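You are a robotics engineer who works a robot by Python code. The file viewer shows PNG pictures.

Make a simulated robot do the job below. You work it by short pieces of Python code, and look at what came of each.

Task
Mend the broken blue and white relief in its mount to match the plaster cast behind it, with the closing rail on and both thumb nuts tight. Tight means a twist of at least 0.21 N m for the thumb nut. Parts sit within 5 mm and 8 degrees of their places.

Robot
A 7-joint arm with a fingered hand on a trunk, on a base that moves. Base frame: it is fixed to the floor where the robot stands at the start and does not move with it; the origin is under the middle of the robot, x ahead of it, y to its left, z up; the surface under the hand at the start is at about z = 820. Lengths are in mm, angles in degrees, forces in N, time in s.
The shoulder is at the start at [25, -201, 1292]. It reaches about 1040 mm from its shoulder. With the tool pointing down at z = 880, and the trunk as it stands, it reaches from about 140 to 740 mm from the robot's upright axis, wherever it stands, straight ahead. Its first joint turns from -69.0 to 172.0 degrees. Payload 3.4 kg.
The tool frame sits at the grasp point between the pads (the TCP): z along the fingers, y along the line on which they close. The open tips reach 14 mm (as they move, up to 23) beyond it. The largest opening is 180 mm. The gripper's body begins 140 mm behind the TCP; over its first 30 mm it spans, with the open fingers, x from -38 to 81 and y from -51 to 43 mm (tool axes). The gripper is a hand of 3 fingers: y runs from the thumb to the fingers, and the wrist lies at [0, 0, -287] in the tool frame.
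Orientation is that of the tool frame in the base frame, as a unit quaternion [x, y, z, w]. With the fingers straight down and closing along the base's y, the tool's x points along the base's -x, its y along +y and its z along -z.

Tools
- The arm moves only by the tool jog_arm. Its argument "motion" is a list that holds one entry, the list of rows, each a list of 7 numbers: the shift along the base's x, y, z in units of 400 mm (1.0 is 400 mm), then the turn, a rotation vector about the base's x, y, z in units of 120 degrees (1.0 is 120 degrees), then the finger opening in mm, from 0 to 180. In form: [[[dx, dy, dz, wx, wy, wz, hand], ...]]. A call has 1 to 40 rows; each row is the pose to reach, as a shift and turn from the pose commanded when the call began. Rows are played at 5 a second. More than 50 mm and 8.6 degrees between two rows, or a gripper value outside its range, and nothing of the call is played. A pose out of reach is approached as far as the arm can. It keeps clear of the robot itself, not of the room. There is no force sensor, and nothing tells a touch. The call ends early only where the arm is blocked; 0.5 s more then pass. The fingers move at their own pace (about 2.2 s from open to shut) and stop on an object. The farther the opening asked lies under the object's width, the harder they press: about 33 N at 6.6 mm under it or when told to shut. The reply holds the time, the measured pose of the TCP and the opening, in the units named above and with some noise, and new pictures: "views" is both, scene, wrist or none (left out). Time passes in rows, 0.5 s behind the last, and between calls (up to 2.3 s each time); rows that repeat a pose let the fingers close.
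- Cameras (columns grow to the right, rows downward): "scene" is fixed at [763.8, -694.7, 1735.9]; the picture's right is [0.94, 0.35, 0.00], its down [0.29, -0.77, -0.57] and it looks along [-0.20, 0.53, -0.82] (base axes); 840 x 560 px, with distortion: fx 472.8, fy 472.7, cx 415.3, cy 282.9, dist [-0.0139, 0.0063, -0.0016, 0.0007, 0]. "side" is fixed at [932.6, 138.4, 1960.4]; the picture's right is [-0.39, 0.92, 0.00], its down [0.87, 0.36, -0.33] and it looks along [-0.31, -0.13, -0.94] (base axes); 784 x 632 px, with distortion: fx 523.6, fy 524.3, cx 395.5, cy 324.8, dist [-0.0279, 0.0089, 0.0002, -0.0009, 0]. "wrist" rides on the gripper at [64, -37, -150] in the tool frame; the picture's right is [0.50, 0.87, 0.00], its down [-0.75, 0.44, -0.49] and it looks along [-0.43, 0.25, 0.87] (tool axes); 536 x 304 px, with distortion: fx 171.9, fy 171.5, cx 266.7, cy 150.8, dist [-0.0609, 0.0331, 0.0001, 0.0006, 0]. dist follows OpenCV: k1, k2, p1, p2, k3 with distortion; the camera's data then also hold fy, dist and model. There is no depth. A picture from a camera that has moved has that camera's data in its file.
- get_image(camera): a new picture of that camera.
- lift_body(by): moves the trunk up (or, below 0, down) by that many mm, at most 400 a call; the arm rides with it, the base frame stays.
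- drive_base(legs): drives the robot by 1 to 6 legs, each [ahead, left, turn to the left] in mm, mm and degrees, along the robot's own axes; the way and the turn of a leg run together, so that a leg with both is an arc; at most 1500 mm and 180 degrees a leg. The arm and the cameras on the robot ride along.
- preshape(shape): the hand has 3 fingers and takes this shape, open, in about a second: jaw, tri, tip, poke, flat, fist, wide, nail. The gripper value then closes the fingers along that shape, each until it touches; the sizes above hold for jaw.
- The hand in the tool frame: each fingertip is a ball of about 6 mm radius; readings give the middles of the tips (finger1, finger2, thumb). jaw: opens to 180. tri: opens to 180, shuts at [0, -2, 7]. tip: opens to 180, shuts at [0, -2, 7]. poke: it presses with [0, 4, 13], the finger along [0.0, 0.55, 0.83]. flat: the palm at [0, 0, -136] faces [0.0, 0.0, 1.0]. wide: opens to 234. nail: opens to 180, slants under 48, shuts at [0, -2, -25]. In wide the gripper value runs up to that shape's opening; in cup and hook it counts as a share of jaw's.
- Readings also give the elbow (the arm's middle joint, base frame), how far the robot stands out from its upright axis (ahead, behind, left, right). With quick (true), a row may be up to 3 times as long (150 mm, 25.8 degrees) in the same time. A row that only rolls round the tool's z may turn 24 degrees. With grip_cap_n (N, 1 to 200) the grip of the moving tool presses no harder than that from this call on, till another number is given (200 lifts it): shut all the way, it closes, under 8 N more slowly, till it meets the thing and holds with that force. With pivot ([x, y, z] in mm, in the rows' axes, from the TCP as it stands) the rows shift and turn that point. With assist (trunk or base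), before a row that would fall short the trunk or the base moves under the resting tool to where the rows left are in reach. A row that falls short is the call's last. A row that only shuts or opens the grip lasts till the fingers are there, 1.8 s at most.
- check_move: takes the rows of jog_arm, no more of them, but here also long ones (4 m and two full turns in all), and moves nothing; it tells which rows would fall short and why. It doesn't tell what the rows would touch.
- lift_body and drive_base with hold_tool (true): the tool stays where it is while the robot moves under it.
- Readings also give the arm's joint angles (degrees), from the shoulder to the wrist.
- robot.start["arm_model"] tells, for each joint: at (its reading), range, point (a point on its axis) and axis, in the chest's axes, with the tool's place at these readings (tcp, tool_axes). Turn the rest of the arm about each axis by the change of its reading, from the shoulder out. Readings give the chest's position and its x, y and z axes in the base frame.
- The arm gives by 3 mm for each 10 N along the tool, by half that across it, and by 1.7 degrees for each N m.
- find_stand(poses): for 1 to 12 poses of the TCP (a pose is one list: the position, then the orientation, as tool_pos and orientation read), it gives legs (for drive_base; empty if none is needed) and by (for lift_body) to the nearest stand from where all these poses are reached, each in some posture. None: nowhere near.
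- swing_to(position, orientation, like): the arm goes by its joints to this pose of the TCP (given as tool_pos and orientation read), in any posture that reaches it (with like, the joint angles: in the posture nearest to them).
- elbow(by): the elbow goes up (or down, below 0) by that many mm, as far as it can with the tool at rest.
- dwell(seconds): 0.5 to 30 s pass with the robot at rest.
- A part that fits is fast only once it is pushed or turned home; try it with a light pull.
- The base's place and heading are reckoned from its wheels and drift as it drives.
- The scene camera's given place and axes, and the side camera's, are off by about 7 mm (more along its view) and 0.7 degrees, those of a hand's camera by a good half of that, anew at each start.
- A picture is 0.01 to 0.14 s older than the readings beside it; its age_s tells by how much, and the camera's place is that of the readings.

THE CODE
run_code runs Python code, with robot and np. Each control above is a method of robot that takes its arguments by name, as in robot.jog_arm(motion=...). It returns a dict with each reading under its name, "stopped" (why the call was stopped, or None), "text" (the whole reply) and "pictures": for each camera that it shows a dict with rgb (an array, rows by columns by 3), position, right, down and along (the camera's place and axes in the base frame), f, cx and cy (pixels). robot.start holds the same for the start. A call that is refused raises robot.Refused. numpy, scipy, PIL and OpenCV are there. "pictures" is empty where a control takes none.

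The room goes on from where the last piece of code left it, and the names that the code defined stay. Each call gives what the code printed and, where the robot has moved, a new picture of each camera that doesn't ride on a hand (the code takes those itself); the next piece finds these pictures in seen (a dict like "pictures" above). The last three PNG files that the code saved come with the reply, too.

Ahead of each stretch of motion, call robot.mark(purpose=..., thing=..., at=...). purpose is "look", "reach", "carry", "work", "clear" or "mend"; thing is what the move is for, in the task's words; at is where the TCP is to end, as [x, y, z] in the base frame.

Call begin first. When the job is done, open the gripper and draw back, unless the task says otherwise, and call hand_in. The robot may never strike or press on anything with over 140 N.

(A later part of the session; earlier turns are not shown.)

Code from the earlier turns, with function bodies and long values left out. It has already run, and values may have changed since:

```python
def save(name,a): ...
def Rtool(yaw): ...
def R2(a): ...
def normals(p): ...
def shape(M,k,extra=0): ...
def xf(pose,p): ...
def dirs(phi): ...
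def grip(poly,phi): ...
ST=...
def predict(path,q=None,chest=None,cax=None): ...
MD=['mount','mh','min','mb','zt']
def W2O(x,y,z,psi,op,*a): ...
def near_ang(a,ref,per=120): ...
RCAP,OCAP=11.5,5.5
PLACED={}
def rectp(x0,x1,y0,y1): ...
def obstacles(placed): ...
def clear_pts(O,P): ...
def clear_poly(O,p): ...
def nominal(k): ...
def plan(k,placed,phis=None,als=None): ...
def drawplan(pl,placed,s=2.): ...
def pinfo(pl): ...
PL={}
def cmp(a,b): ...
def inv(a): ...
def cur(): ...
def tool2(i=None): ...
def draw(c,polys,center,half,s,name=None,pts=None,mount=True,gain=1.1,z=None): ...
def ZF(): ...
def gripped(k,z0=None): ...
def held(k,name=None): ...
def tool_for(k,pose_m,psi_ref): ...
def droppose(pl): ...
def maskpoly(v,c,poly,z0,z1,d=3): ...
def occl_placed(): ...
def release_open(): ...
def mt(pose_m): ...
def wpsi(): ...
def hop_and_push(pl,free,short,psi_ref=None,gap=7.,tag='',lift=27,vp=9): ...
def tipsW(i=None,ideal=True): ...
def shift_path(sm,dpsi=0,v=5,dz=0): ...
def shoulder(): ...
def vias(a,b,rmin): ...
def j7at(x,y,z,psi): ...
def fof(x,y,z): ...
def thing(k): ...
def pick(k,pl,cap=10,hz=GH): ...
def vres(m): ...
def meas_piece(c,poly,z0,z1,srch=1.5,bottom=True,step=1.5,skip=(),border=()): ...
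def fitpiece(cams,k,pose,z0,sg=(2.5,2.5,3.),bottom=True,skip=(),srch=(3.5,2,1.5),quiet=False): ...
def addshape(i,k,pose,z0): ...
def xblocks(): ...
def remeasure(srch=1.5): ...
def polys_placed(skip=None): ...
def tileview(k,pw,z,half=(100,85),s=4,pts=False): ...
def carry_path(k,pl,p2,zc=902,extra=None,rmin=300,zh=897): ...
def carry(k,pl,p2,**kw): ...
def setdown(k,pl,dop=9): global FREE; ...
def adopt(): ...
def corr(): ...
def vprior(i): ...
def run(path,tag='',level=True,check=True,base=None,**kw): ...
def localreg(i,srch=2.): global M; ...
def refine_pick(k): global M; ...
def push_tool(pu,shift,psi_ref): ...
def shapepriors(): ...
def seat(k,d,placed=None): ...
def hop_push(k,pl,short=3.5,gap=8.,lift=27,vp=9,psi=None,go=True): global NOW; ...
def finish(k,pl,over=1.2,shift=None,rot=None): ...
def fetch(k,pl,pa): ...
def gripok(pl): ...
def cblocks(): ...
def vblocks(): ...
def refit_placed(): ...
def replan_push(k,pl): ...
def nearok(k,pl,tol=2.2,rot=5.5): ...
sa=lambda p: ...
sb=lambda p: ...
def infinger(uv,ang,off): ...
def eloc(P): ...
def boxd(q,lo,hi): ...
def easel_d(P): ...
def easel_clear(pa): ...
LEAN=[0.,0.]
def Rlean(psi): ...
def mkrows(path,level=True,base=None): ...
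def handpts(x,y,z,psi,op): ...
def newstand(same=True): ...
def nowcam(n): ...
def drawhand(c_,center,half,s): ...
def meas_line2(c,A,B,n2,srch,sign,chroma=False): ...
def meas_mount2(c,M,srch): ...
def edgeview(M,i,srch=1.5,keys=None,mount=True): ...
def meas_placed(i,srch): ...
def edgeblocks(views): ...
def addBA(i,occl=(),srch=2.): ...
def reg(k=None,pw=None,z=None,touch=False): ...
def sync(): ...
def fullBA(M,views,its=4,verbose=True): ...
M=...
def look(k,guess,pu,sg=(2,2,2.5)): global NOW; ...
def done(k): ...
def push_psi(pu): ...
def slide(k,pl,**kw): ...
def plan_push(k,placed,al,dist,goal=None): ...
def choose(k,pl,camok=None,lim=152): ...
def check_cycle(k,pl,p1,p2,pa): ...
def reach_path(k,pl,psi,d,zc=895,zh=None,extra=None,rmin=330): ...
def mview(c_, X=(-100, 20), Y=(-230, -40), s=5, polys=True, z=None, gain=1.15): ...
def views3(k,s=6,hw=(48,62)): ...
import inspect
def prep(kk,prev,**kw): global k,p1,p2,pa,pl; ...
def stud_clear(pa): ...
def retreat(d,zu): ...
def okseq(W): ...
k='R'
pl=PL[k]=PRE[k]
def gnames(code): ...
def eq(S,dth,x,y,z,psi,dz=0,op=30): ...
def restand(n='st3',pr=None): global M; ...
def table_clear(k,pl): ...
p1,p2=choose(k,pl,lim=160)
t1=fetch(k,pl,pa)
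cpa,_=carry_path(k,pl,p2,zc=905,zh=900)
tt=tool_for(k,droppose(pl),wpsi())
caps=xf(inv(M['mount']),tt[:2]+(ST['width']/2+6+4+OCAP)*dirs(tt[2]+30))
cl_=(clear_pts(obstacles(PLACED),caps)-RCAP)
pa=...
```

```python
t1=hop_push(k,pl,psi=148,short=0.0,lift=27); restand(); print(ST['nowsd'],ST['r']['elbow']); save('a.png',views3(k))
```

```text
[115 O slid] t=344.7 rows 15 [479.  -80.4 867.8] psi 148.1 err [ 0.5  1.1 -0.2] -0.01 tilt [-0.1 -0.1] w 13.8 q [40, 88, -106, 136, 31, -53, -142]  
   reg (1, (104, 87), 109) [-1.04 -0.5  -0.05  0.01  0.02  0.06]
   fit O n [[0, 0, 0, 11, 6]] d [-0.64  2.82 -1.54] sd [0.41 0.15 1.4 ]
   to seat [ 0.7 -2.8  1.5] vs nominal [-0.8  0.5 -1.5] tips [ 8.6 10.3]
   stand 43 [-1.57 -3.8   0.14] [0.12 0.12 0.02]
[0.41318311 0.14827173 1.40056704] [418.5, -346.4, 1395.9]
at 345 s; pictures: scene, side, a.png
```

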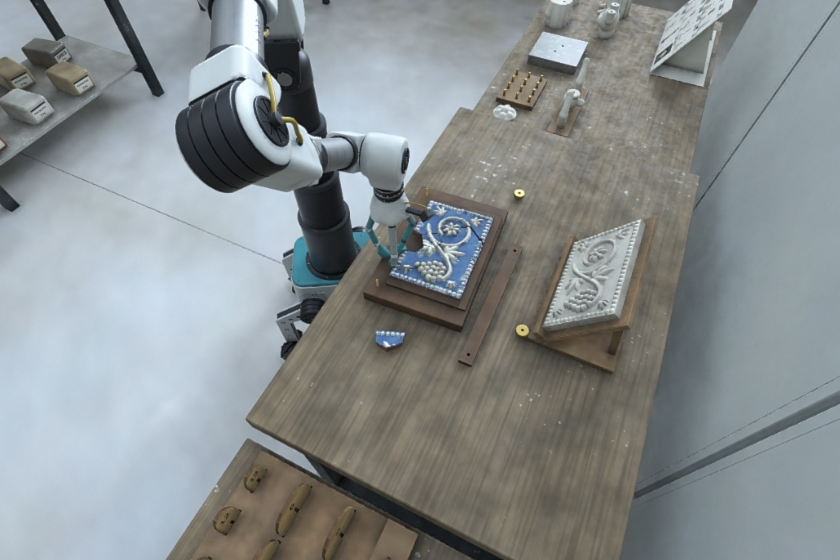

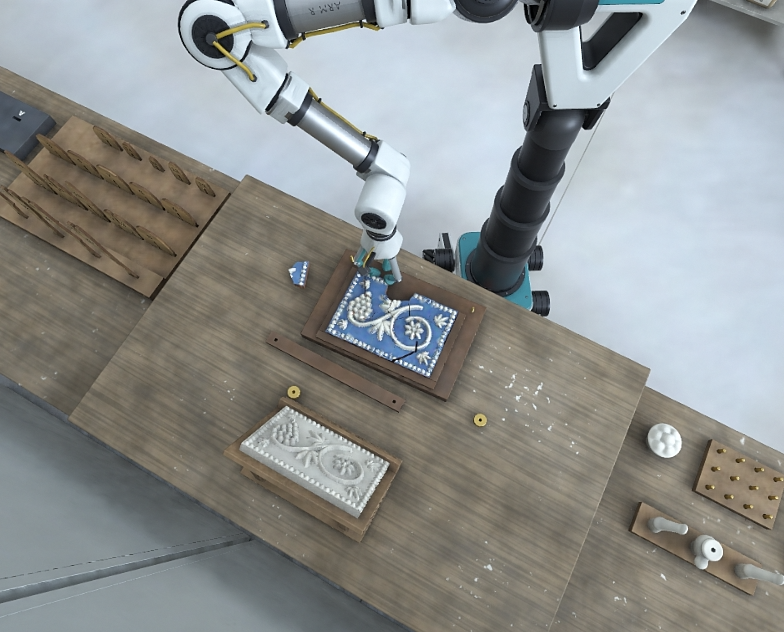

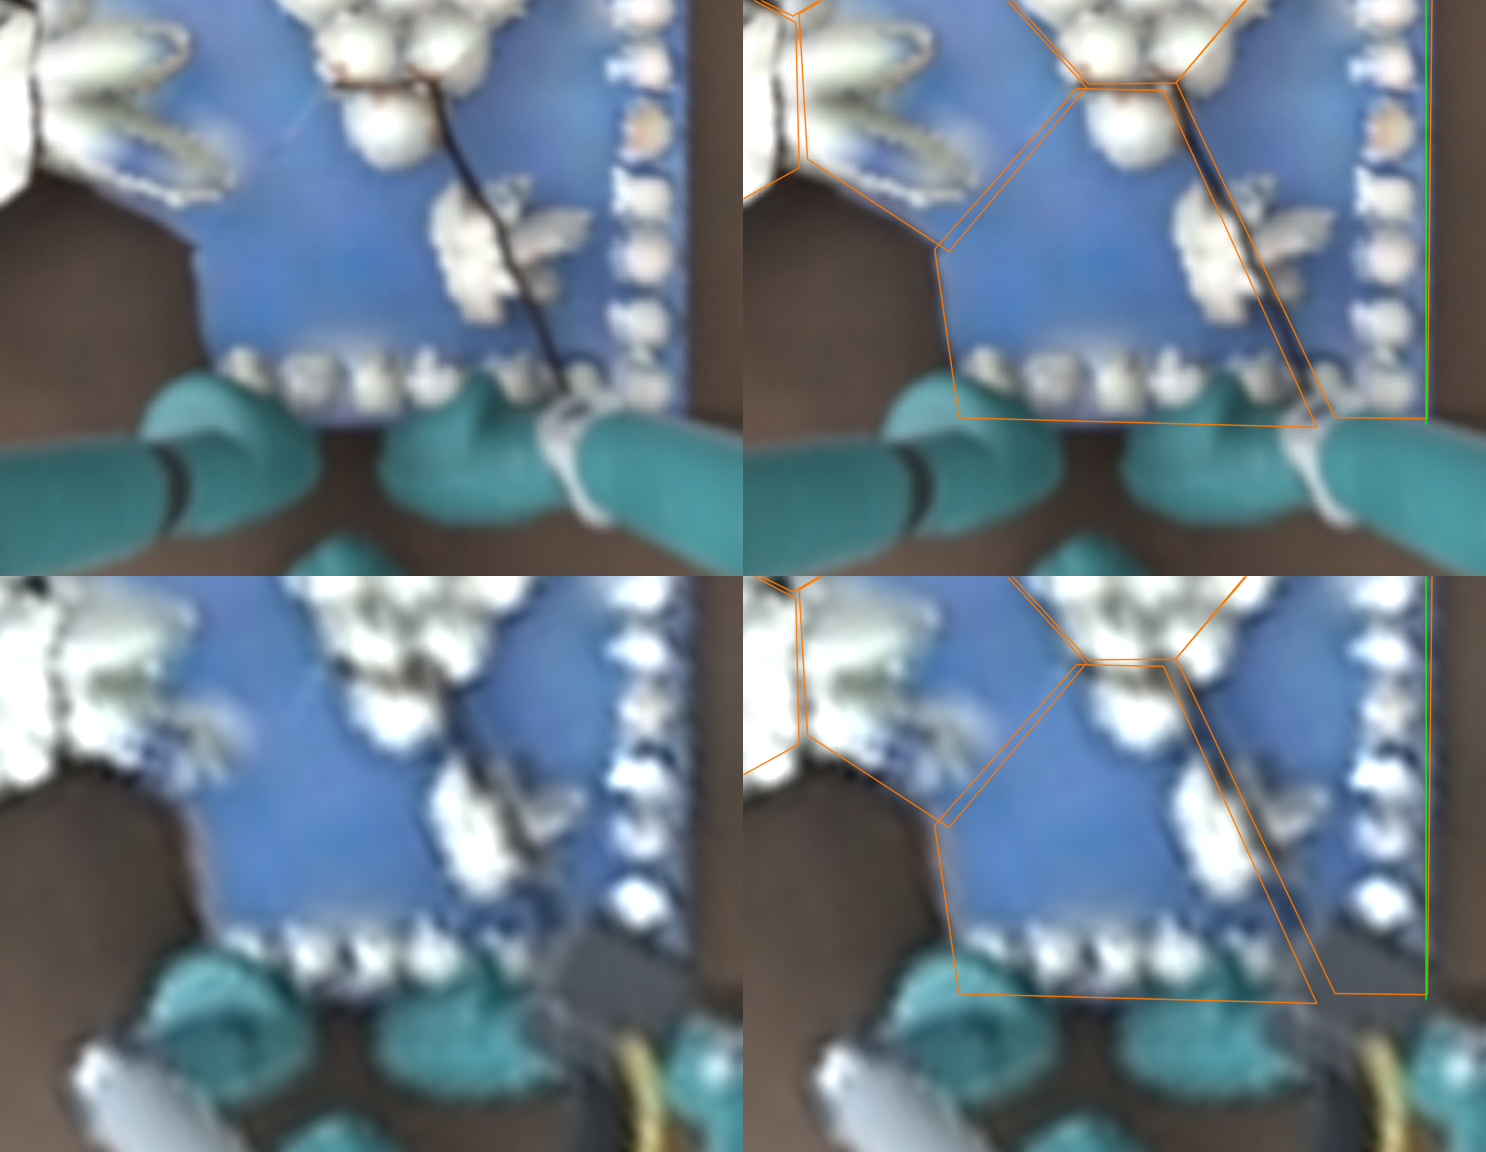

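```python
im=finish(k,pl,shift=(2.0,-2.0),rot=0.5); print(ST['nowsd']); save('a.png',views3(k))
```

```text
[116 O home] t=345.5 rows 2 [478.9 -82.3 868.6] psi 148.5 err [-0.9  1.   0.9] -0.16 tilt [-0.2 -0.1] w 13.2 q [40, 88, -106, 136, 32, -53, -144]  
   reg (1, (106, 84), 114) [-0.11 -0.15 -0.47  0.07  0.05  0.08]
   fit O n [[0, 0, 0, 11, 6]] d [ 0.12  1.96 -0.51] sd [0.39 0.15 0.98]
   to seat [-0.1 -2.   0.5] vs nominal [-0.  -0.4 -0.5] tips [ 8.4 10.3]
[0.38701481 0.1492847  0.98047474]
at 346 s; pictures: scene, side, a.png
```

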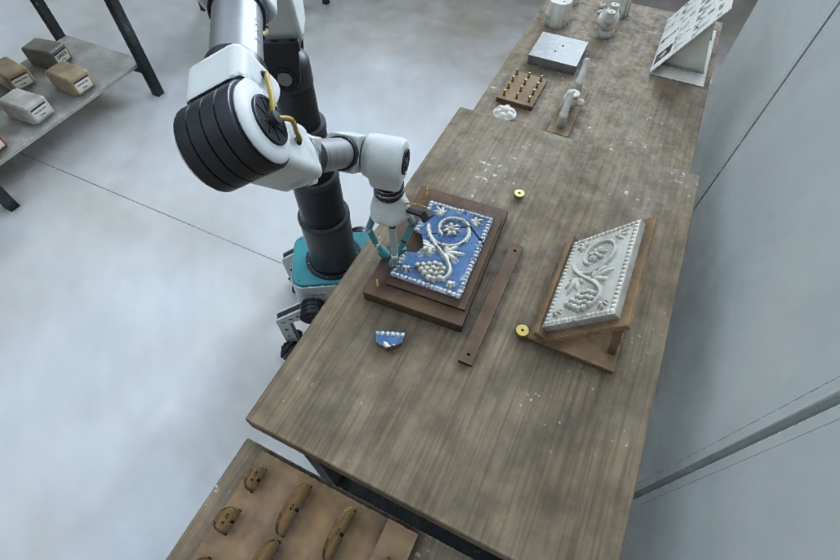

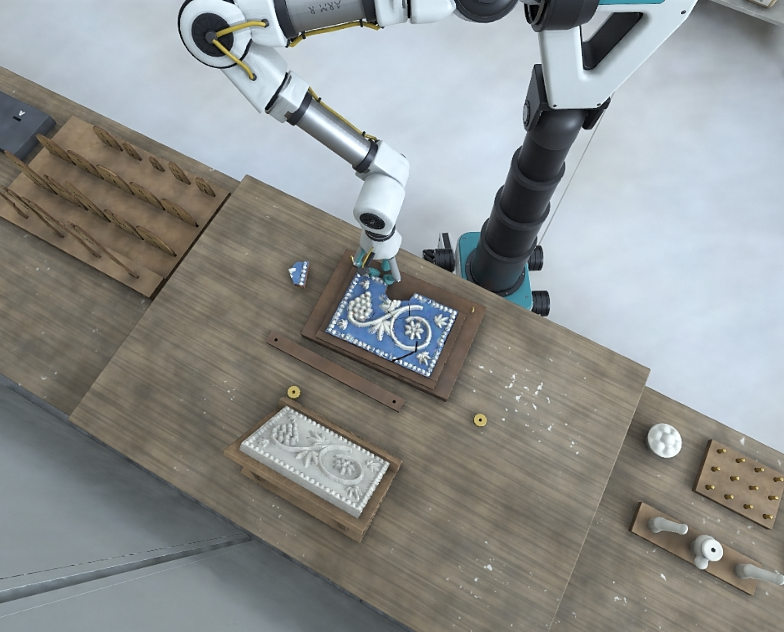

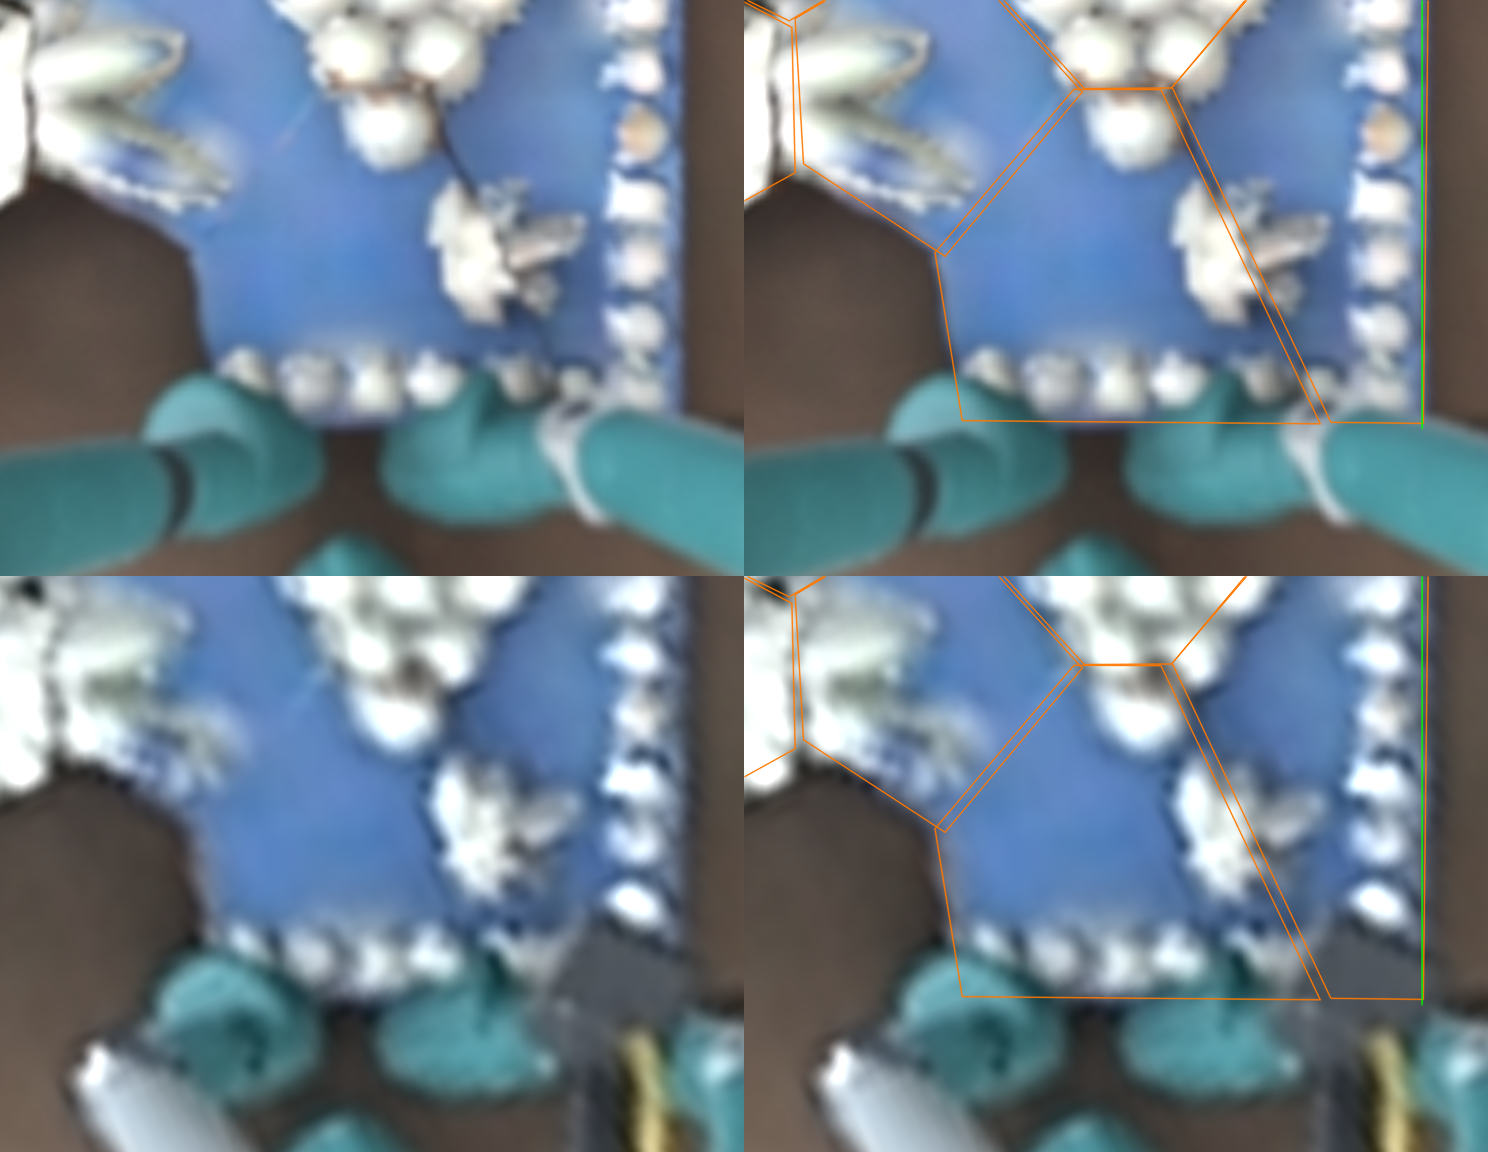

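```python
NOW=nominal(k)+np.array([0.,-0.9,-0.3]); done(k)
prep('E','O'); print(stud_clear(pa),table_clear(k,pl)); save('b.png',drawplan(pl,PLACED,3.)); print(predict(pa)[::3].round()); sh=shape(M,k); print(normals(sh).round(2),np.degrees(np.arctan2(normals(sh)[:,1],normals(sh)[:,0])).round())
for ph in np.arange(0,120,6.):
    g=grip(sh,ph); print(ph,g['ok'],round(g['r'],1),g['c'].round(1),g['ang'].round(),g['cv'].round(1))
c=xf(M['p'+k],pl['g']['c']); T=xf(inv(M['mount']),c+(pl['g']['r']+6.5+OCAP)*dirs(pl['g']['phi']+M['p'+k][2])); print(T.round(),MD,[ (n_,M[n_].round(1)) for n_ in MD])
```

```text
E al 0 dist 35 grip phi 33 r 28.2 ang 27 cv 8.4 push r 13.3 phi 180 [-0. -0.] [-15.  15.] cl 5.4
cone (np.float64(-11.055969264233283), np.float64(9.730215404385177), ['O', 'P', 'F', 'G'])
   psi options [(23.7, 49.0, 121.2, -78, -113), (37.9, -71.0, 1.2, 42, 7)] ik 0.0 0.1
   cycle of 16 : every row is in reach
17 easel 99 push psi 148.24528839957938 angs [  2. -27.  -7.]
6.445035629843295 99
[[  40.   88. -106.  136.   31.  -52. -144.    0.]
 [  41.   94. -104.  139.   35.  -52. -139.    0.]
 [  42.   98. -105.  135.   40.  -46. -124.    0.]
 [  44.  101. -106.  131.   47.  -42. -109.    0.]
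 [  46.  102. -107.  124.   54.  -38.  -95.    0.]
 [  48.  103. -108.  120.   60.  -35.  -84.    0.]]
[[ 0.17 -0.99]
 [ 0.84 -0.55]
 [ 0.86  0.52]
 [ 0.19  0.98]
 [-1.   -0.  ]] [ -80.  -33.   31.   79. -180.]
0.0 True 35.7 [-4.4  2.2] [-31. -60.  60.] [1.9 1.1 2.3]
6.0 True 34.9 [-1.7 -5.1] [ -5. -54. -27.] [-2.1 11.  -0.7]
12.0 True 32.6 [-0.4 -5. ] [-19. -48. -28.] [ 1.4 14.9  4.8]
18.0 True 30.8 [ 0.7 -5.1] [-13. -42. -22.] [ 4.5 18.7  9.6]
24.0 True 29.5 [ 1.6 -5.2] [ -7. -36. -16.] [ 7.3 22.  13.9]
30.0 True 28.5 [ 2.5 -5.3] [ -1. -30. -10.] [ 9.8 25.2 10.4]
36.0 True 28.0 [ 3.3 -5.4] [  5. -24.  -4.] [12.3 28.1  6.6]
42.0 True 27.7 [ 4.1 -5.5] [ 11. -18.   2.] [14.6 31.   2.8]
48.0 True 27.8 [ 4.9 -5.5] [ 17. -12.   0.] [17.  31.2 -3.8]
54.0 True 27.7 [ 5.4 -4.2] [ 23.  -6. -32.] [16.7 29.6 -4.3]
60.0 True 27.6 [ 5.4 -1.7] [ 29.  -0. -27.] [12.  29.3  4.6]
66.0 True 27.8 [5.5 0.9] [ 35.   6. -21.] [ 7.2 28.9  9.3]
72.0 True 28.4 [5.5 3.5] [ 41.  12. -15.] [ 2.4 28.6 14. ]
78.0 True 29.1 [5.4 5.8] [24. 18. -9.] [-2.3 27.8  9.3]
84.0 True 29.5 [4.8 6.2] [ 5. 24. -3.] [ 1.3 25.1  6.4]
90.0 True 30.2 [3.9 6.1] [11. 30.  3.] [ 5.2 22.   3.8]
96.0 True 31.3 [3.1 6. ] [17. 36.  9.] [ 9.5 18.6  1. ]
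102.0 True 32.6 [2.  6.2] [23. 42. -5.] [10.5 15.3 -4.2]
108.0 True 32.9 [-0.2  7.8] [ 29.  48. -43.] [ 4.8 14.3  0.4]
114.0 True 31.6 [-3.6 11.2] [ 21.  54. -37.] [-1.4 16.6  8.6]
[[ -86. -413.]
 [-110. -348.]
 [-155. -402.]] ['mount', 'mh', 'min', 'mb', 'zt'] [('mount', array([667.4, 105.9,  -1.8])), ('mh', array([28.6,  8.9])), ('min', array([170. , 251.8,  17.2])), ('mb', array([  24.2, -211.1,   54.3, -306.2])), ('zt', array([820.]))]
at 346 s; pictures: scene, side, b.png
```

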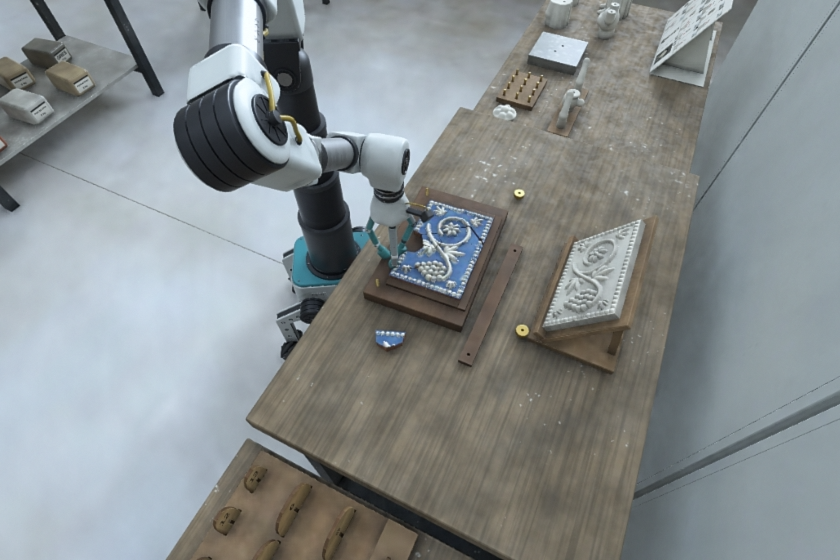

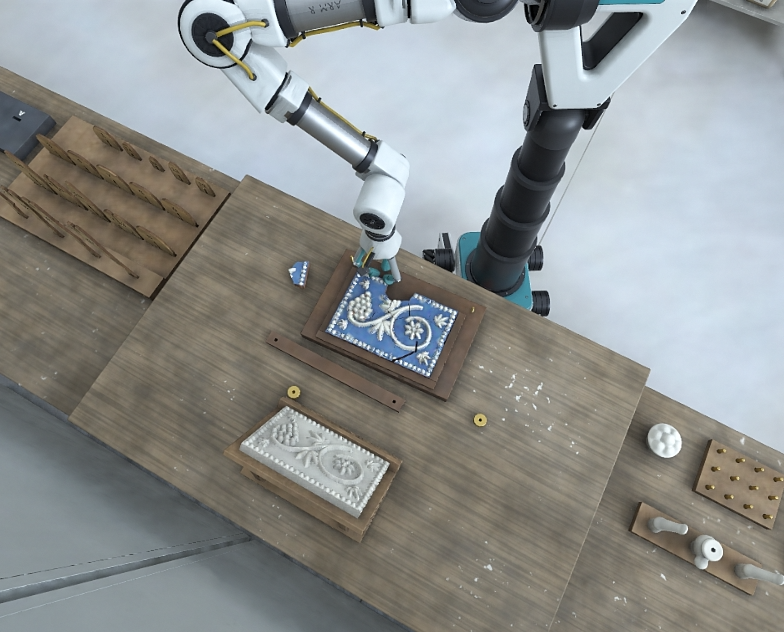

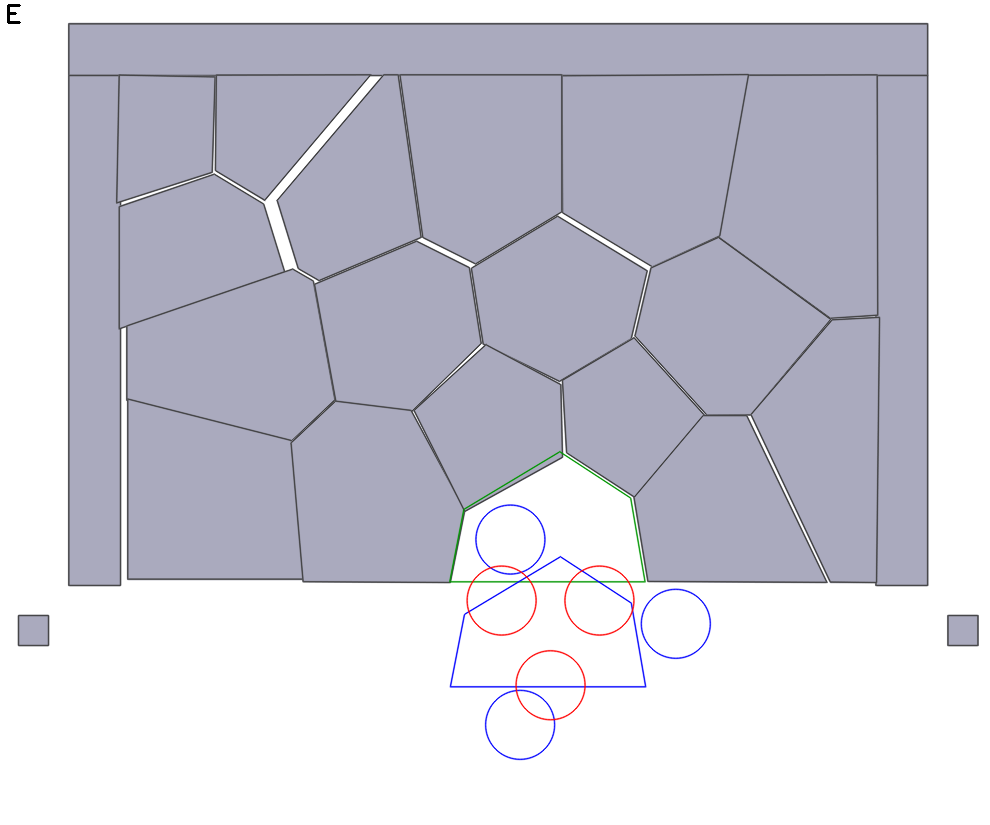

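```python
pa=reach_path(k,pl,p1,PL['O']['pu']['d'],zc=902); print(stud_clear(pa))
if stud_clear(pa)>9:
    t1=fetch(k,pl,pa); restand(); print(gripok(pl)); save('a.png',t1)
    cpa,_=carry_path(k,pl,p2,zc=906,zh=900); print(stud_clear(cpa),predict(cpa)[::4].round())
    if gripok(pl) and stud_clear(cpa)>9:
        t2=carry(k,pl,p2,zc=906,zh=900); restand(); save('b.png',t2); print(tool2(),tool_for(k,droppose(pl),wpsi()),ST['r']['elbow'])
        tt=tool_for(k,droppose(pl),wpsi()); caps=xf(inv(M['mount']),tt[:2]+(ST['width']/2+6+4+OCAP)*dirs(tt[2]+30)); print('cap clearance when open',(clear_pts(obstacles(PLACED),caps)-RCAP).round(1))
```

```text
11.785505057801043
[117 over E] t=349.3 rows 17 [ 540.9 -274.   877.9] psi 49.2 err [ 1.3 -0.2 -0.6] 0.33 tilt [-0.5 -0.1] w 56.2 q [52, 104, -110, 120, 61, -38, -85]  
   pick view (6, (35, 40), 0) v [ 1.6  -0.37 -0.43 -0.11 -0.07  0.06] shard moved [-0.01 -0.01 -0.  ] sd [0.04 0.02 0.05]
[118 E gripped] t=352.1 rows 8 [ 538.9 -275.1  837.6] psi 48.5 err [-0.7 -1.3  1.2] -0.36 tilt [-0.1  0.1] w 40.8 q [50, 99, -115, 116, 55, -32, -78]  
   fit E n [[1, 24, 7, 5, 6]] d [ 0.89  0.21 -0.86] sd [0.21 0.13 0.62]
   r pred 28.2, tips [25.5 25.1 25.6] dz 17.0
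   stand 45 [-1.56 -3.79  0.15] [0.11 0.11 0.02]
True
16.673036579177552 [[  50.   99. -114.  116.   57.  -33.  -80.    0.]
 [  51.  105. -107.  129.   55.  -42.  -91.    0.]
 [  48.   97. -107.  138.   42.  -51. -102.    0.]
 [  48.   86. -107.  142.   36.  -61. -114.    0.]]
[119 E over mount] t=355.4 rows 14 [479.4 -35.7 901.1] psi 121.6 err [-0.8 -0.6  1.1] 0.04 tilt [0.  0.2] w 41.6 q [44, 85, -103, 143, 35, -62, -114]  
   reg (8, (0, 75), 69) [ 0.03  1.06 -0.78  0.01 -0.07 -0.03]
   fit E n [[0, 9, 8, 4, 3]] d [ 0.18  0.63 -0.26] sd [0.14 0.23 0.7 ]
   stand 46 [-1.56 -3.78  0.15] [0.11 0.11 0.02]
(array([478.00159399, -38.68382148, 121.75615345]), np.float64(900.3111303997263)) [478.60144551 -39.78044353 122.00203916] [429.8, -340.0, 1381.7]
cap clearance when open [42.6  1.7  4.1]
at 355 s; pictures: scene, side, a.png, b.png
```

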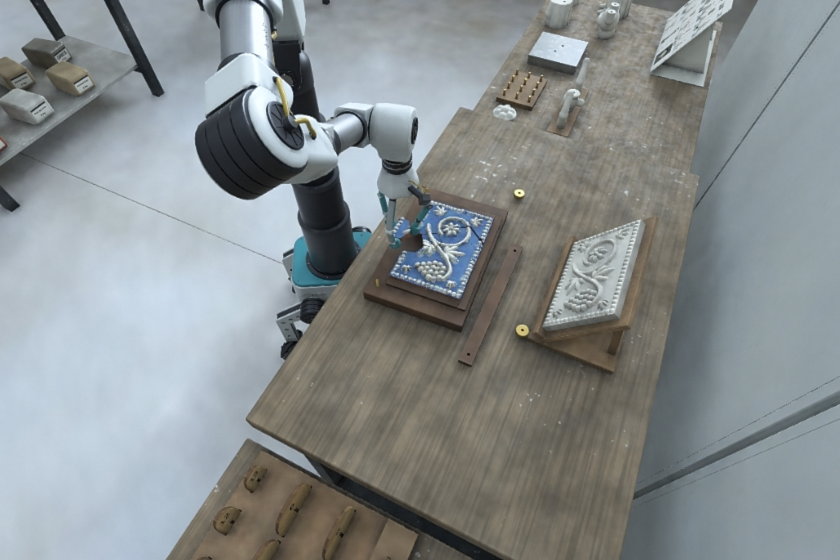

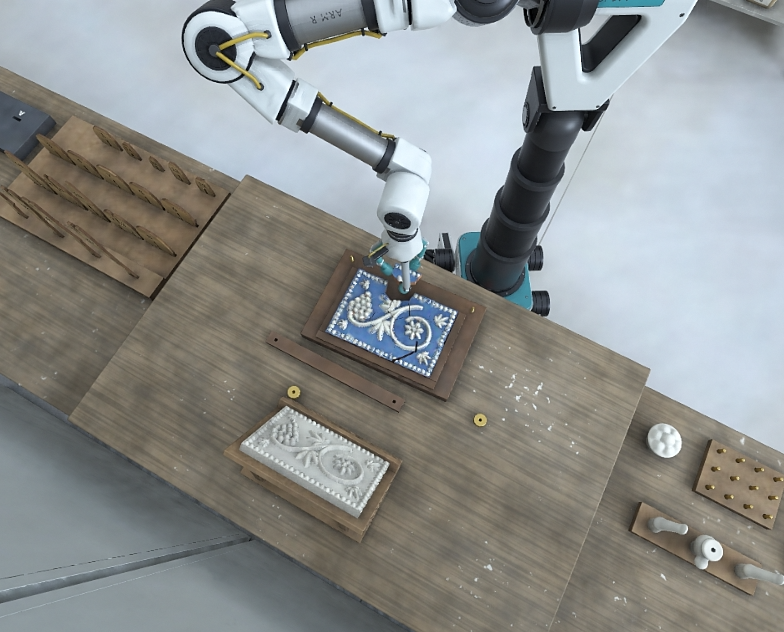

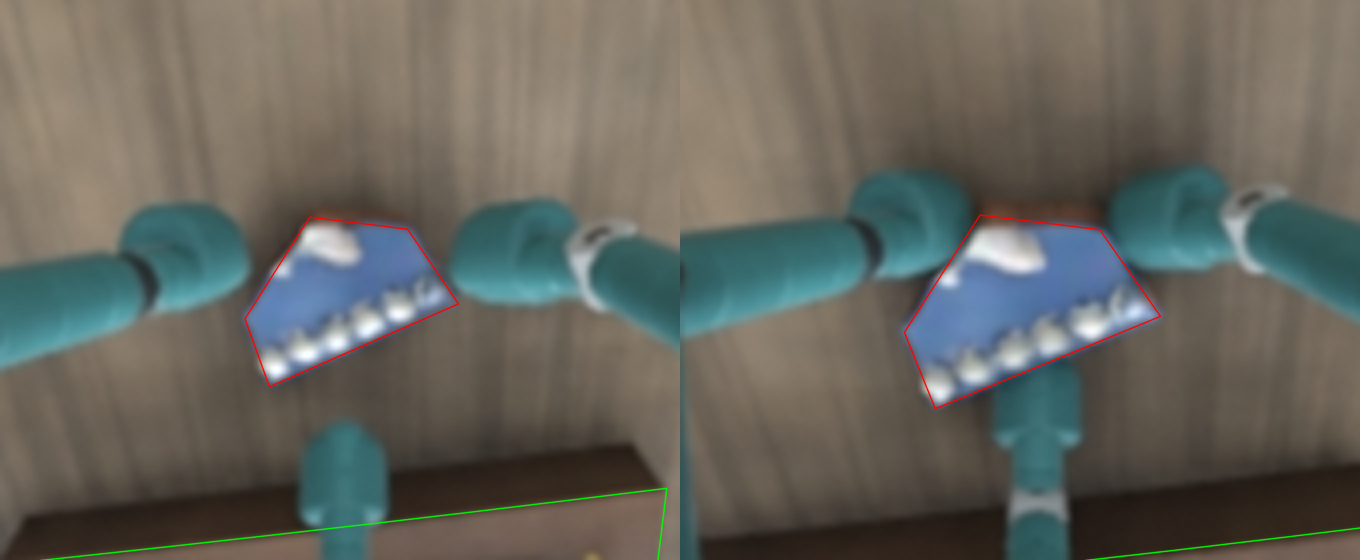

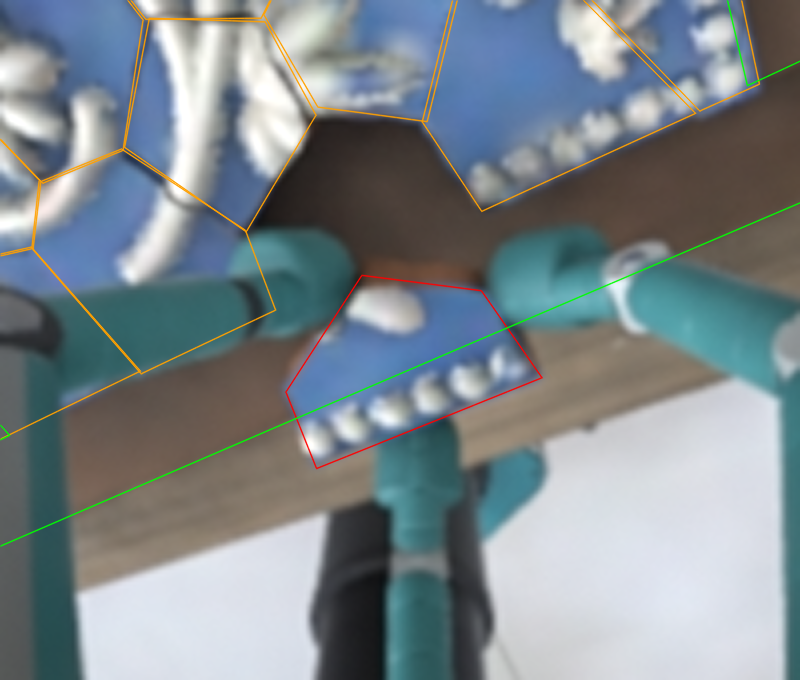

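```python
pl['dist']=38.; pl['pu']['d']=R2(1.2)@np.array([1.,0])
tt=tool_for(k,droppose(pl),wpsi()); caps=xf(inv(M['mount']),tt[:2]+(ST['width']/2+6+4+OCAP)*dirs(tt[2]+30)); cl_=(clear_pts(obstacles(PLACED),caps)-RCAP); print('cap clearance when open',cl_.round(1),clear_poly(obstacles(PLACED),xf(droppose(pl),shape(M,k))))
if cl_.min()>2:
    t3=setdown(k,pl,dop=8); restand(); save('b.png',t3)
    print(seat(k,pl['pu']['d'])-nominal(k)); replan_push(k,pl); print(seat(k,pl['pu']['d'])-nominal(k),wpsi(),push_psi(pl['pu']),ST['q'][6])
    pa=hop_push(k,pl,psi=148,go=False,lift=27); print(robot.check_move(motion=[mkrows(pa)])['text']); print(predict(pa)[::2].round()); print(stud_clear(pa))
```

```text
cap clearance when open [45.5  4.7  7. ] 11.249890787961426
[120 E set down] t=357.7 rows 7 [477.4 -36.1 864.6] psi 122.1 err [ 0.4  0.2 -0.5] 0.24 tilt [-0.   0.3] w 47.7 q [46, 82, -110, 138, 31, -58, -112]  
   reg (3, (0, 76), 94) [ 0.15  0.26 -0.33  0.01  0.13 -0.08]
   fit E n [[2, 8, 9, 5, 3]] d [0.77 0.44 0.12] sd [0.14 0.22 0.78]
   free-drop [0.9 0.5 0.4]
   stand 47 [-1.55 -3.77  0.14] [0.11 0.11 0.02]
[-0.89641207 -1.20770191  0.        ]
E al -1 dist 36 grip phi 33 r 28.2 ang 27 cv 8.4 push r 13.3 phi 180 [1. 1.] [-15.  15.] cl 5.5
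[-0.89641207 -1.20770191  0.        ] 122.1640868176228 148.2452883995794 -111.8
would fall short: row 6 (row 6: joint 3, 4 at its end (1 is at the shoulder); short by 7.0 mm and 4.0 degrees; another posture of the arm reaches the last pose; with assist the robot looks for a place from which the rows are in reach)
fingertips at the last pose, as now bent (base frame): [[489.0, -54.0, 863.0], [447.0, -28.0, 861.0], [491.0, -5.0, 862.0]]
[[  47.   82. -110.  138.   32.  -58. -113.    0.]
 [  48.   85. -109.  141.   34.  -60. -115.    0.]
 [  47.   84. -112.  144.   29.  -61. -127.    0.]
 [  72.   79. -143.  142.   23.  -58. -127.    0.]
 [  72.   78. -143.  140.   24.  -56. -127.    0.]
 [  74.   78. -142.  139.   28.  -55. -130.    0.]
 [  75.   78. -141.  138.   30.  -55. -132.    0.]]
78.00544560883174
at 358 s; pictures: scene, side, b.png
```

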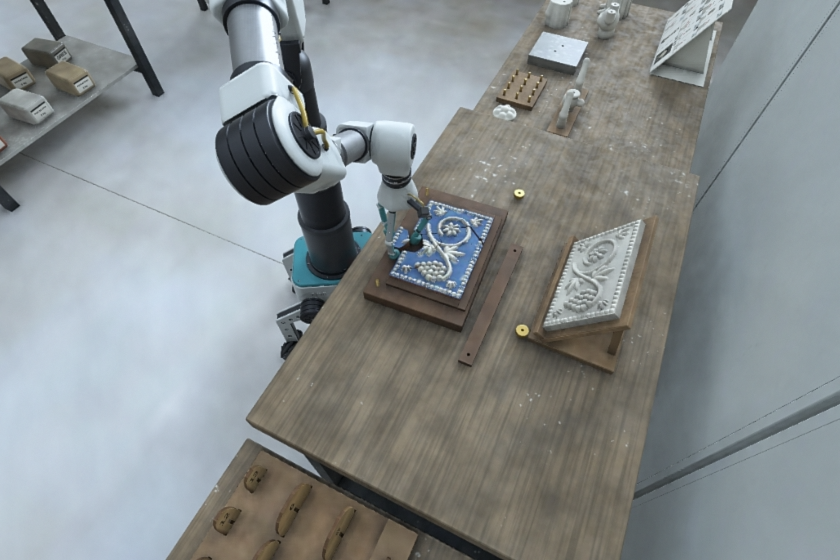

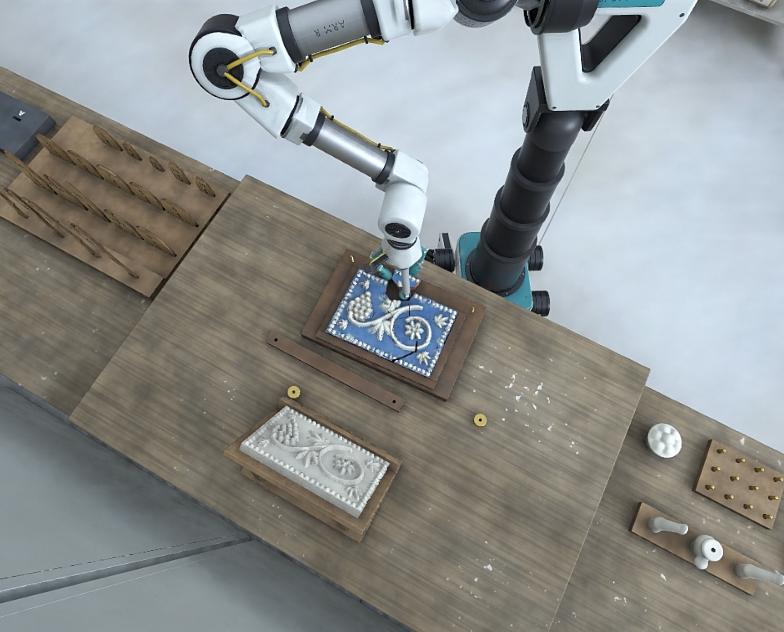

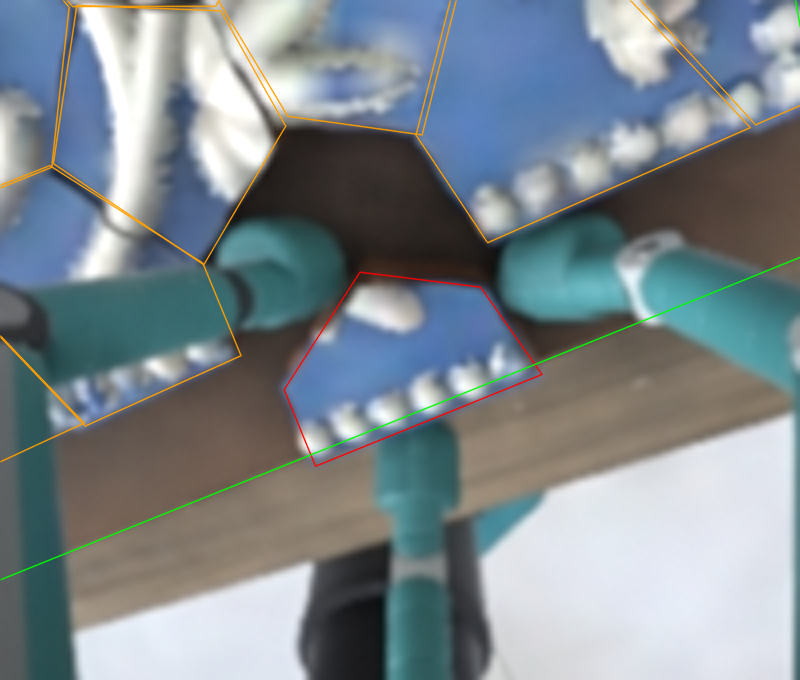

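```python
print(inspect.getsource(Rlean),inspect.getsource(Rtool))
for d_ in(0,180):
    LEAN[:]=[d_-ST['psi'],4.]; print(d_,(Rlean(ST['psi'])@Rtool(ST['psi']))[:,2].round(3))
LEAN[:]=[0,0]
```

```text
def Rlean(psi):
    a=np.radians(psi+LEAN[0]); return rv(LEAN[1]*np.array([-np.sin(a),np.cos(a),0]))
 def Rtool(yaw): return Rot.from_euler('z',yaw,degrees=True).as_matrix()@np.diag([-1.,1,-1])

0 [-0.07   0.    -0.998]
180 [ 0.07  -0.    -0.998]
at 358 s; pictures: none, as the robot has not moved
```

```python
LEAN[:]=[-148.,4.]
pa=hop_push(k,pl,psi=148,go=False,lift=28,short=2.5); ct=robot.check_move(motion=[mkrows(pa)])['text']; print(ct)
if 'every row' in ct:
    t1=hop_push(k,pl,psi=148,short=2.5,lift=28); restand(); print(ST['nowsd'],ST['r']['elbow']); save('a.png',views3(k))
```

```text
every row is in reach
fingertips at the last pose, as now bent (base frame): [[489.0, -54.0, 862.0], [448.0, -28.0, 863.0], [491.0, -5.0, 860.0]]
[121 E slid] t=361.9 rows 14 [476.5 -28.3 868.2] psi 148.3 err [-0.2 -0.2  0.2] 0.18 tilt [-3.9 -0.2] w 15.0 q [65, 80, -127, 137, 40, -57, -139]  
   reg (2, (0, 82), 56) [-0.21 -0.15  0.48  0.07  0.11 -0.13]
   fit E n [[0, 0, 0, 0, 6]] d [ 0.3  -0.01 -0.35] sd [0.42 2.   2.42]
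   to seat [ 2.2 -0.1  0.4] vs nominal [-3.1 -1.1 -0.4] tips [9.1 9.8]
   stand 48 [-1.56 -3.78  0.14] [0.11 0.11 0.02]
[0.42054811 1.99869727 2.42384105] [464.5, -315.3, 1378.1]
at 362 s; pictures: scene, side, a.png
```

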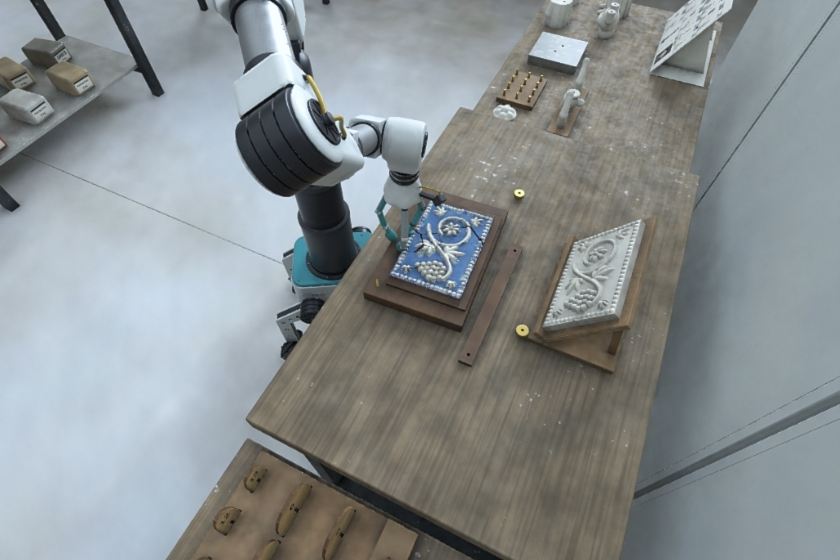

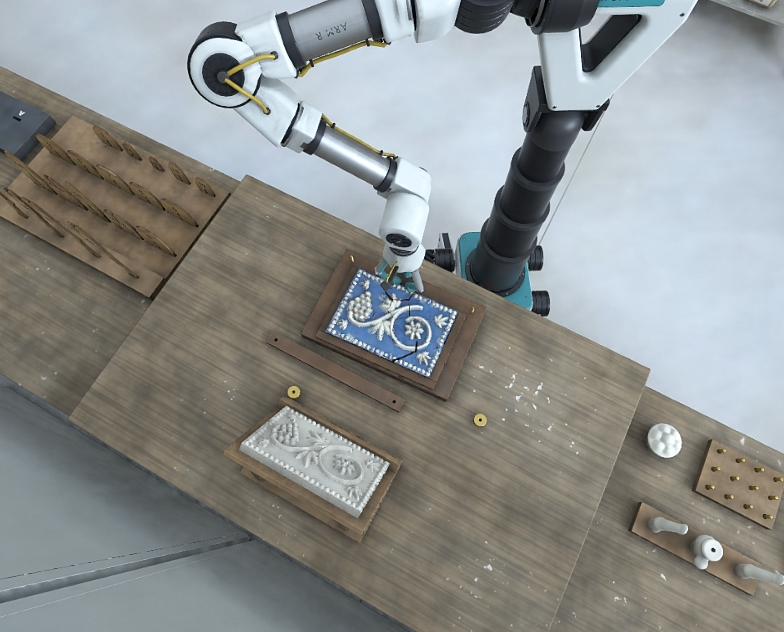

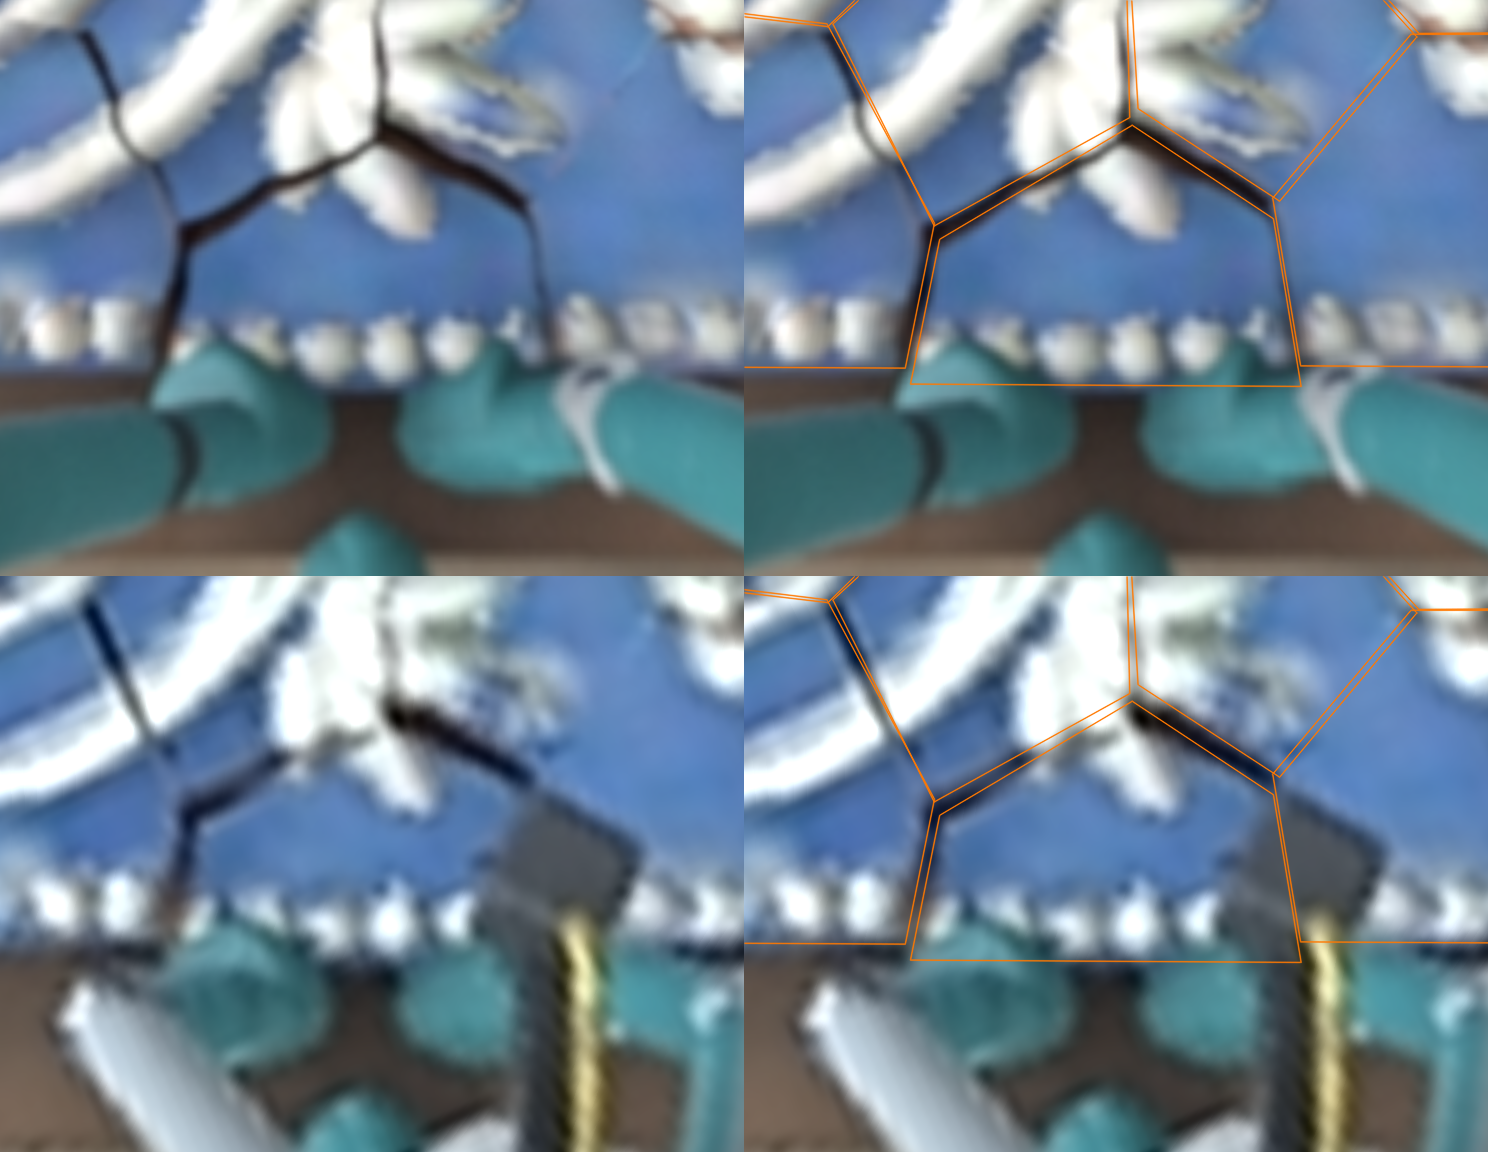

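```python
im=finish(k,pl,shift=(4.8,0.4),rot=0); print(ST['nowsd']); save('a.png',views3(k))
```

```text
[122 E home] t=362.8 rows 3 [480.9 -28.3 869.7] psi 148.1 err [-0.2 -0.2  1. ] -0.03 tilt [-4.  -0.2] w 15.1 q [66, 79, -126, 137, 40, -57, -140]  
   reg (2, (0, 85), 34) [-0.79  0.35 -0.77  0.    0.04  0.02]
   fit E n [[0, 0, 0, 0, 6]] d [ 1.15 -0.04 -0.12] sd [0.4  1.   1.19]
   to seat [-1.1  0.   0.1] vs nominal [ 0.2 -1.2 -0.1] tips [ 9.3 10.1]
[0.39505402 0.99954874 1.19075173]
at 363 s; pictures: scene, side, a.png
```

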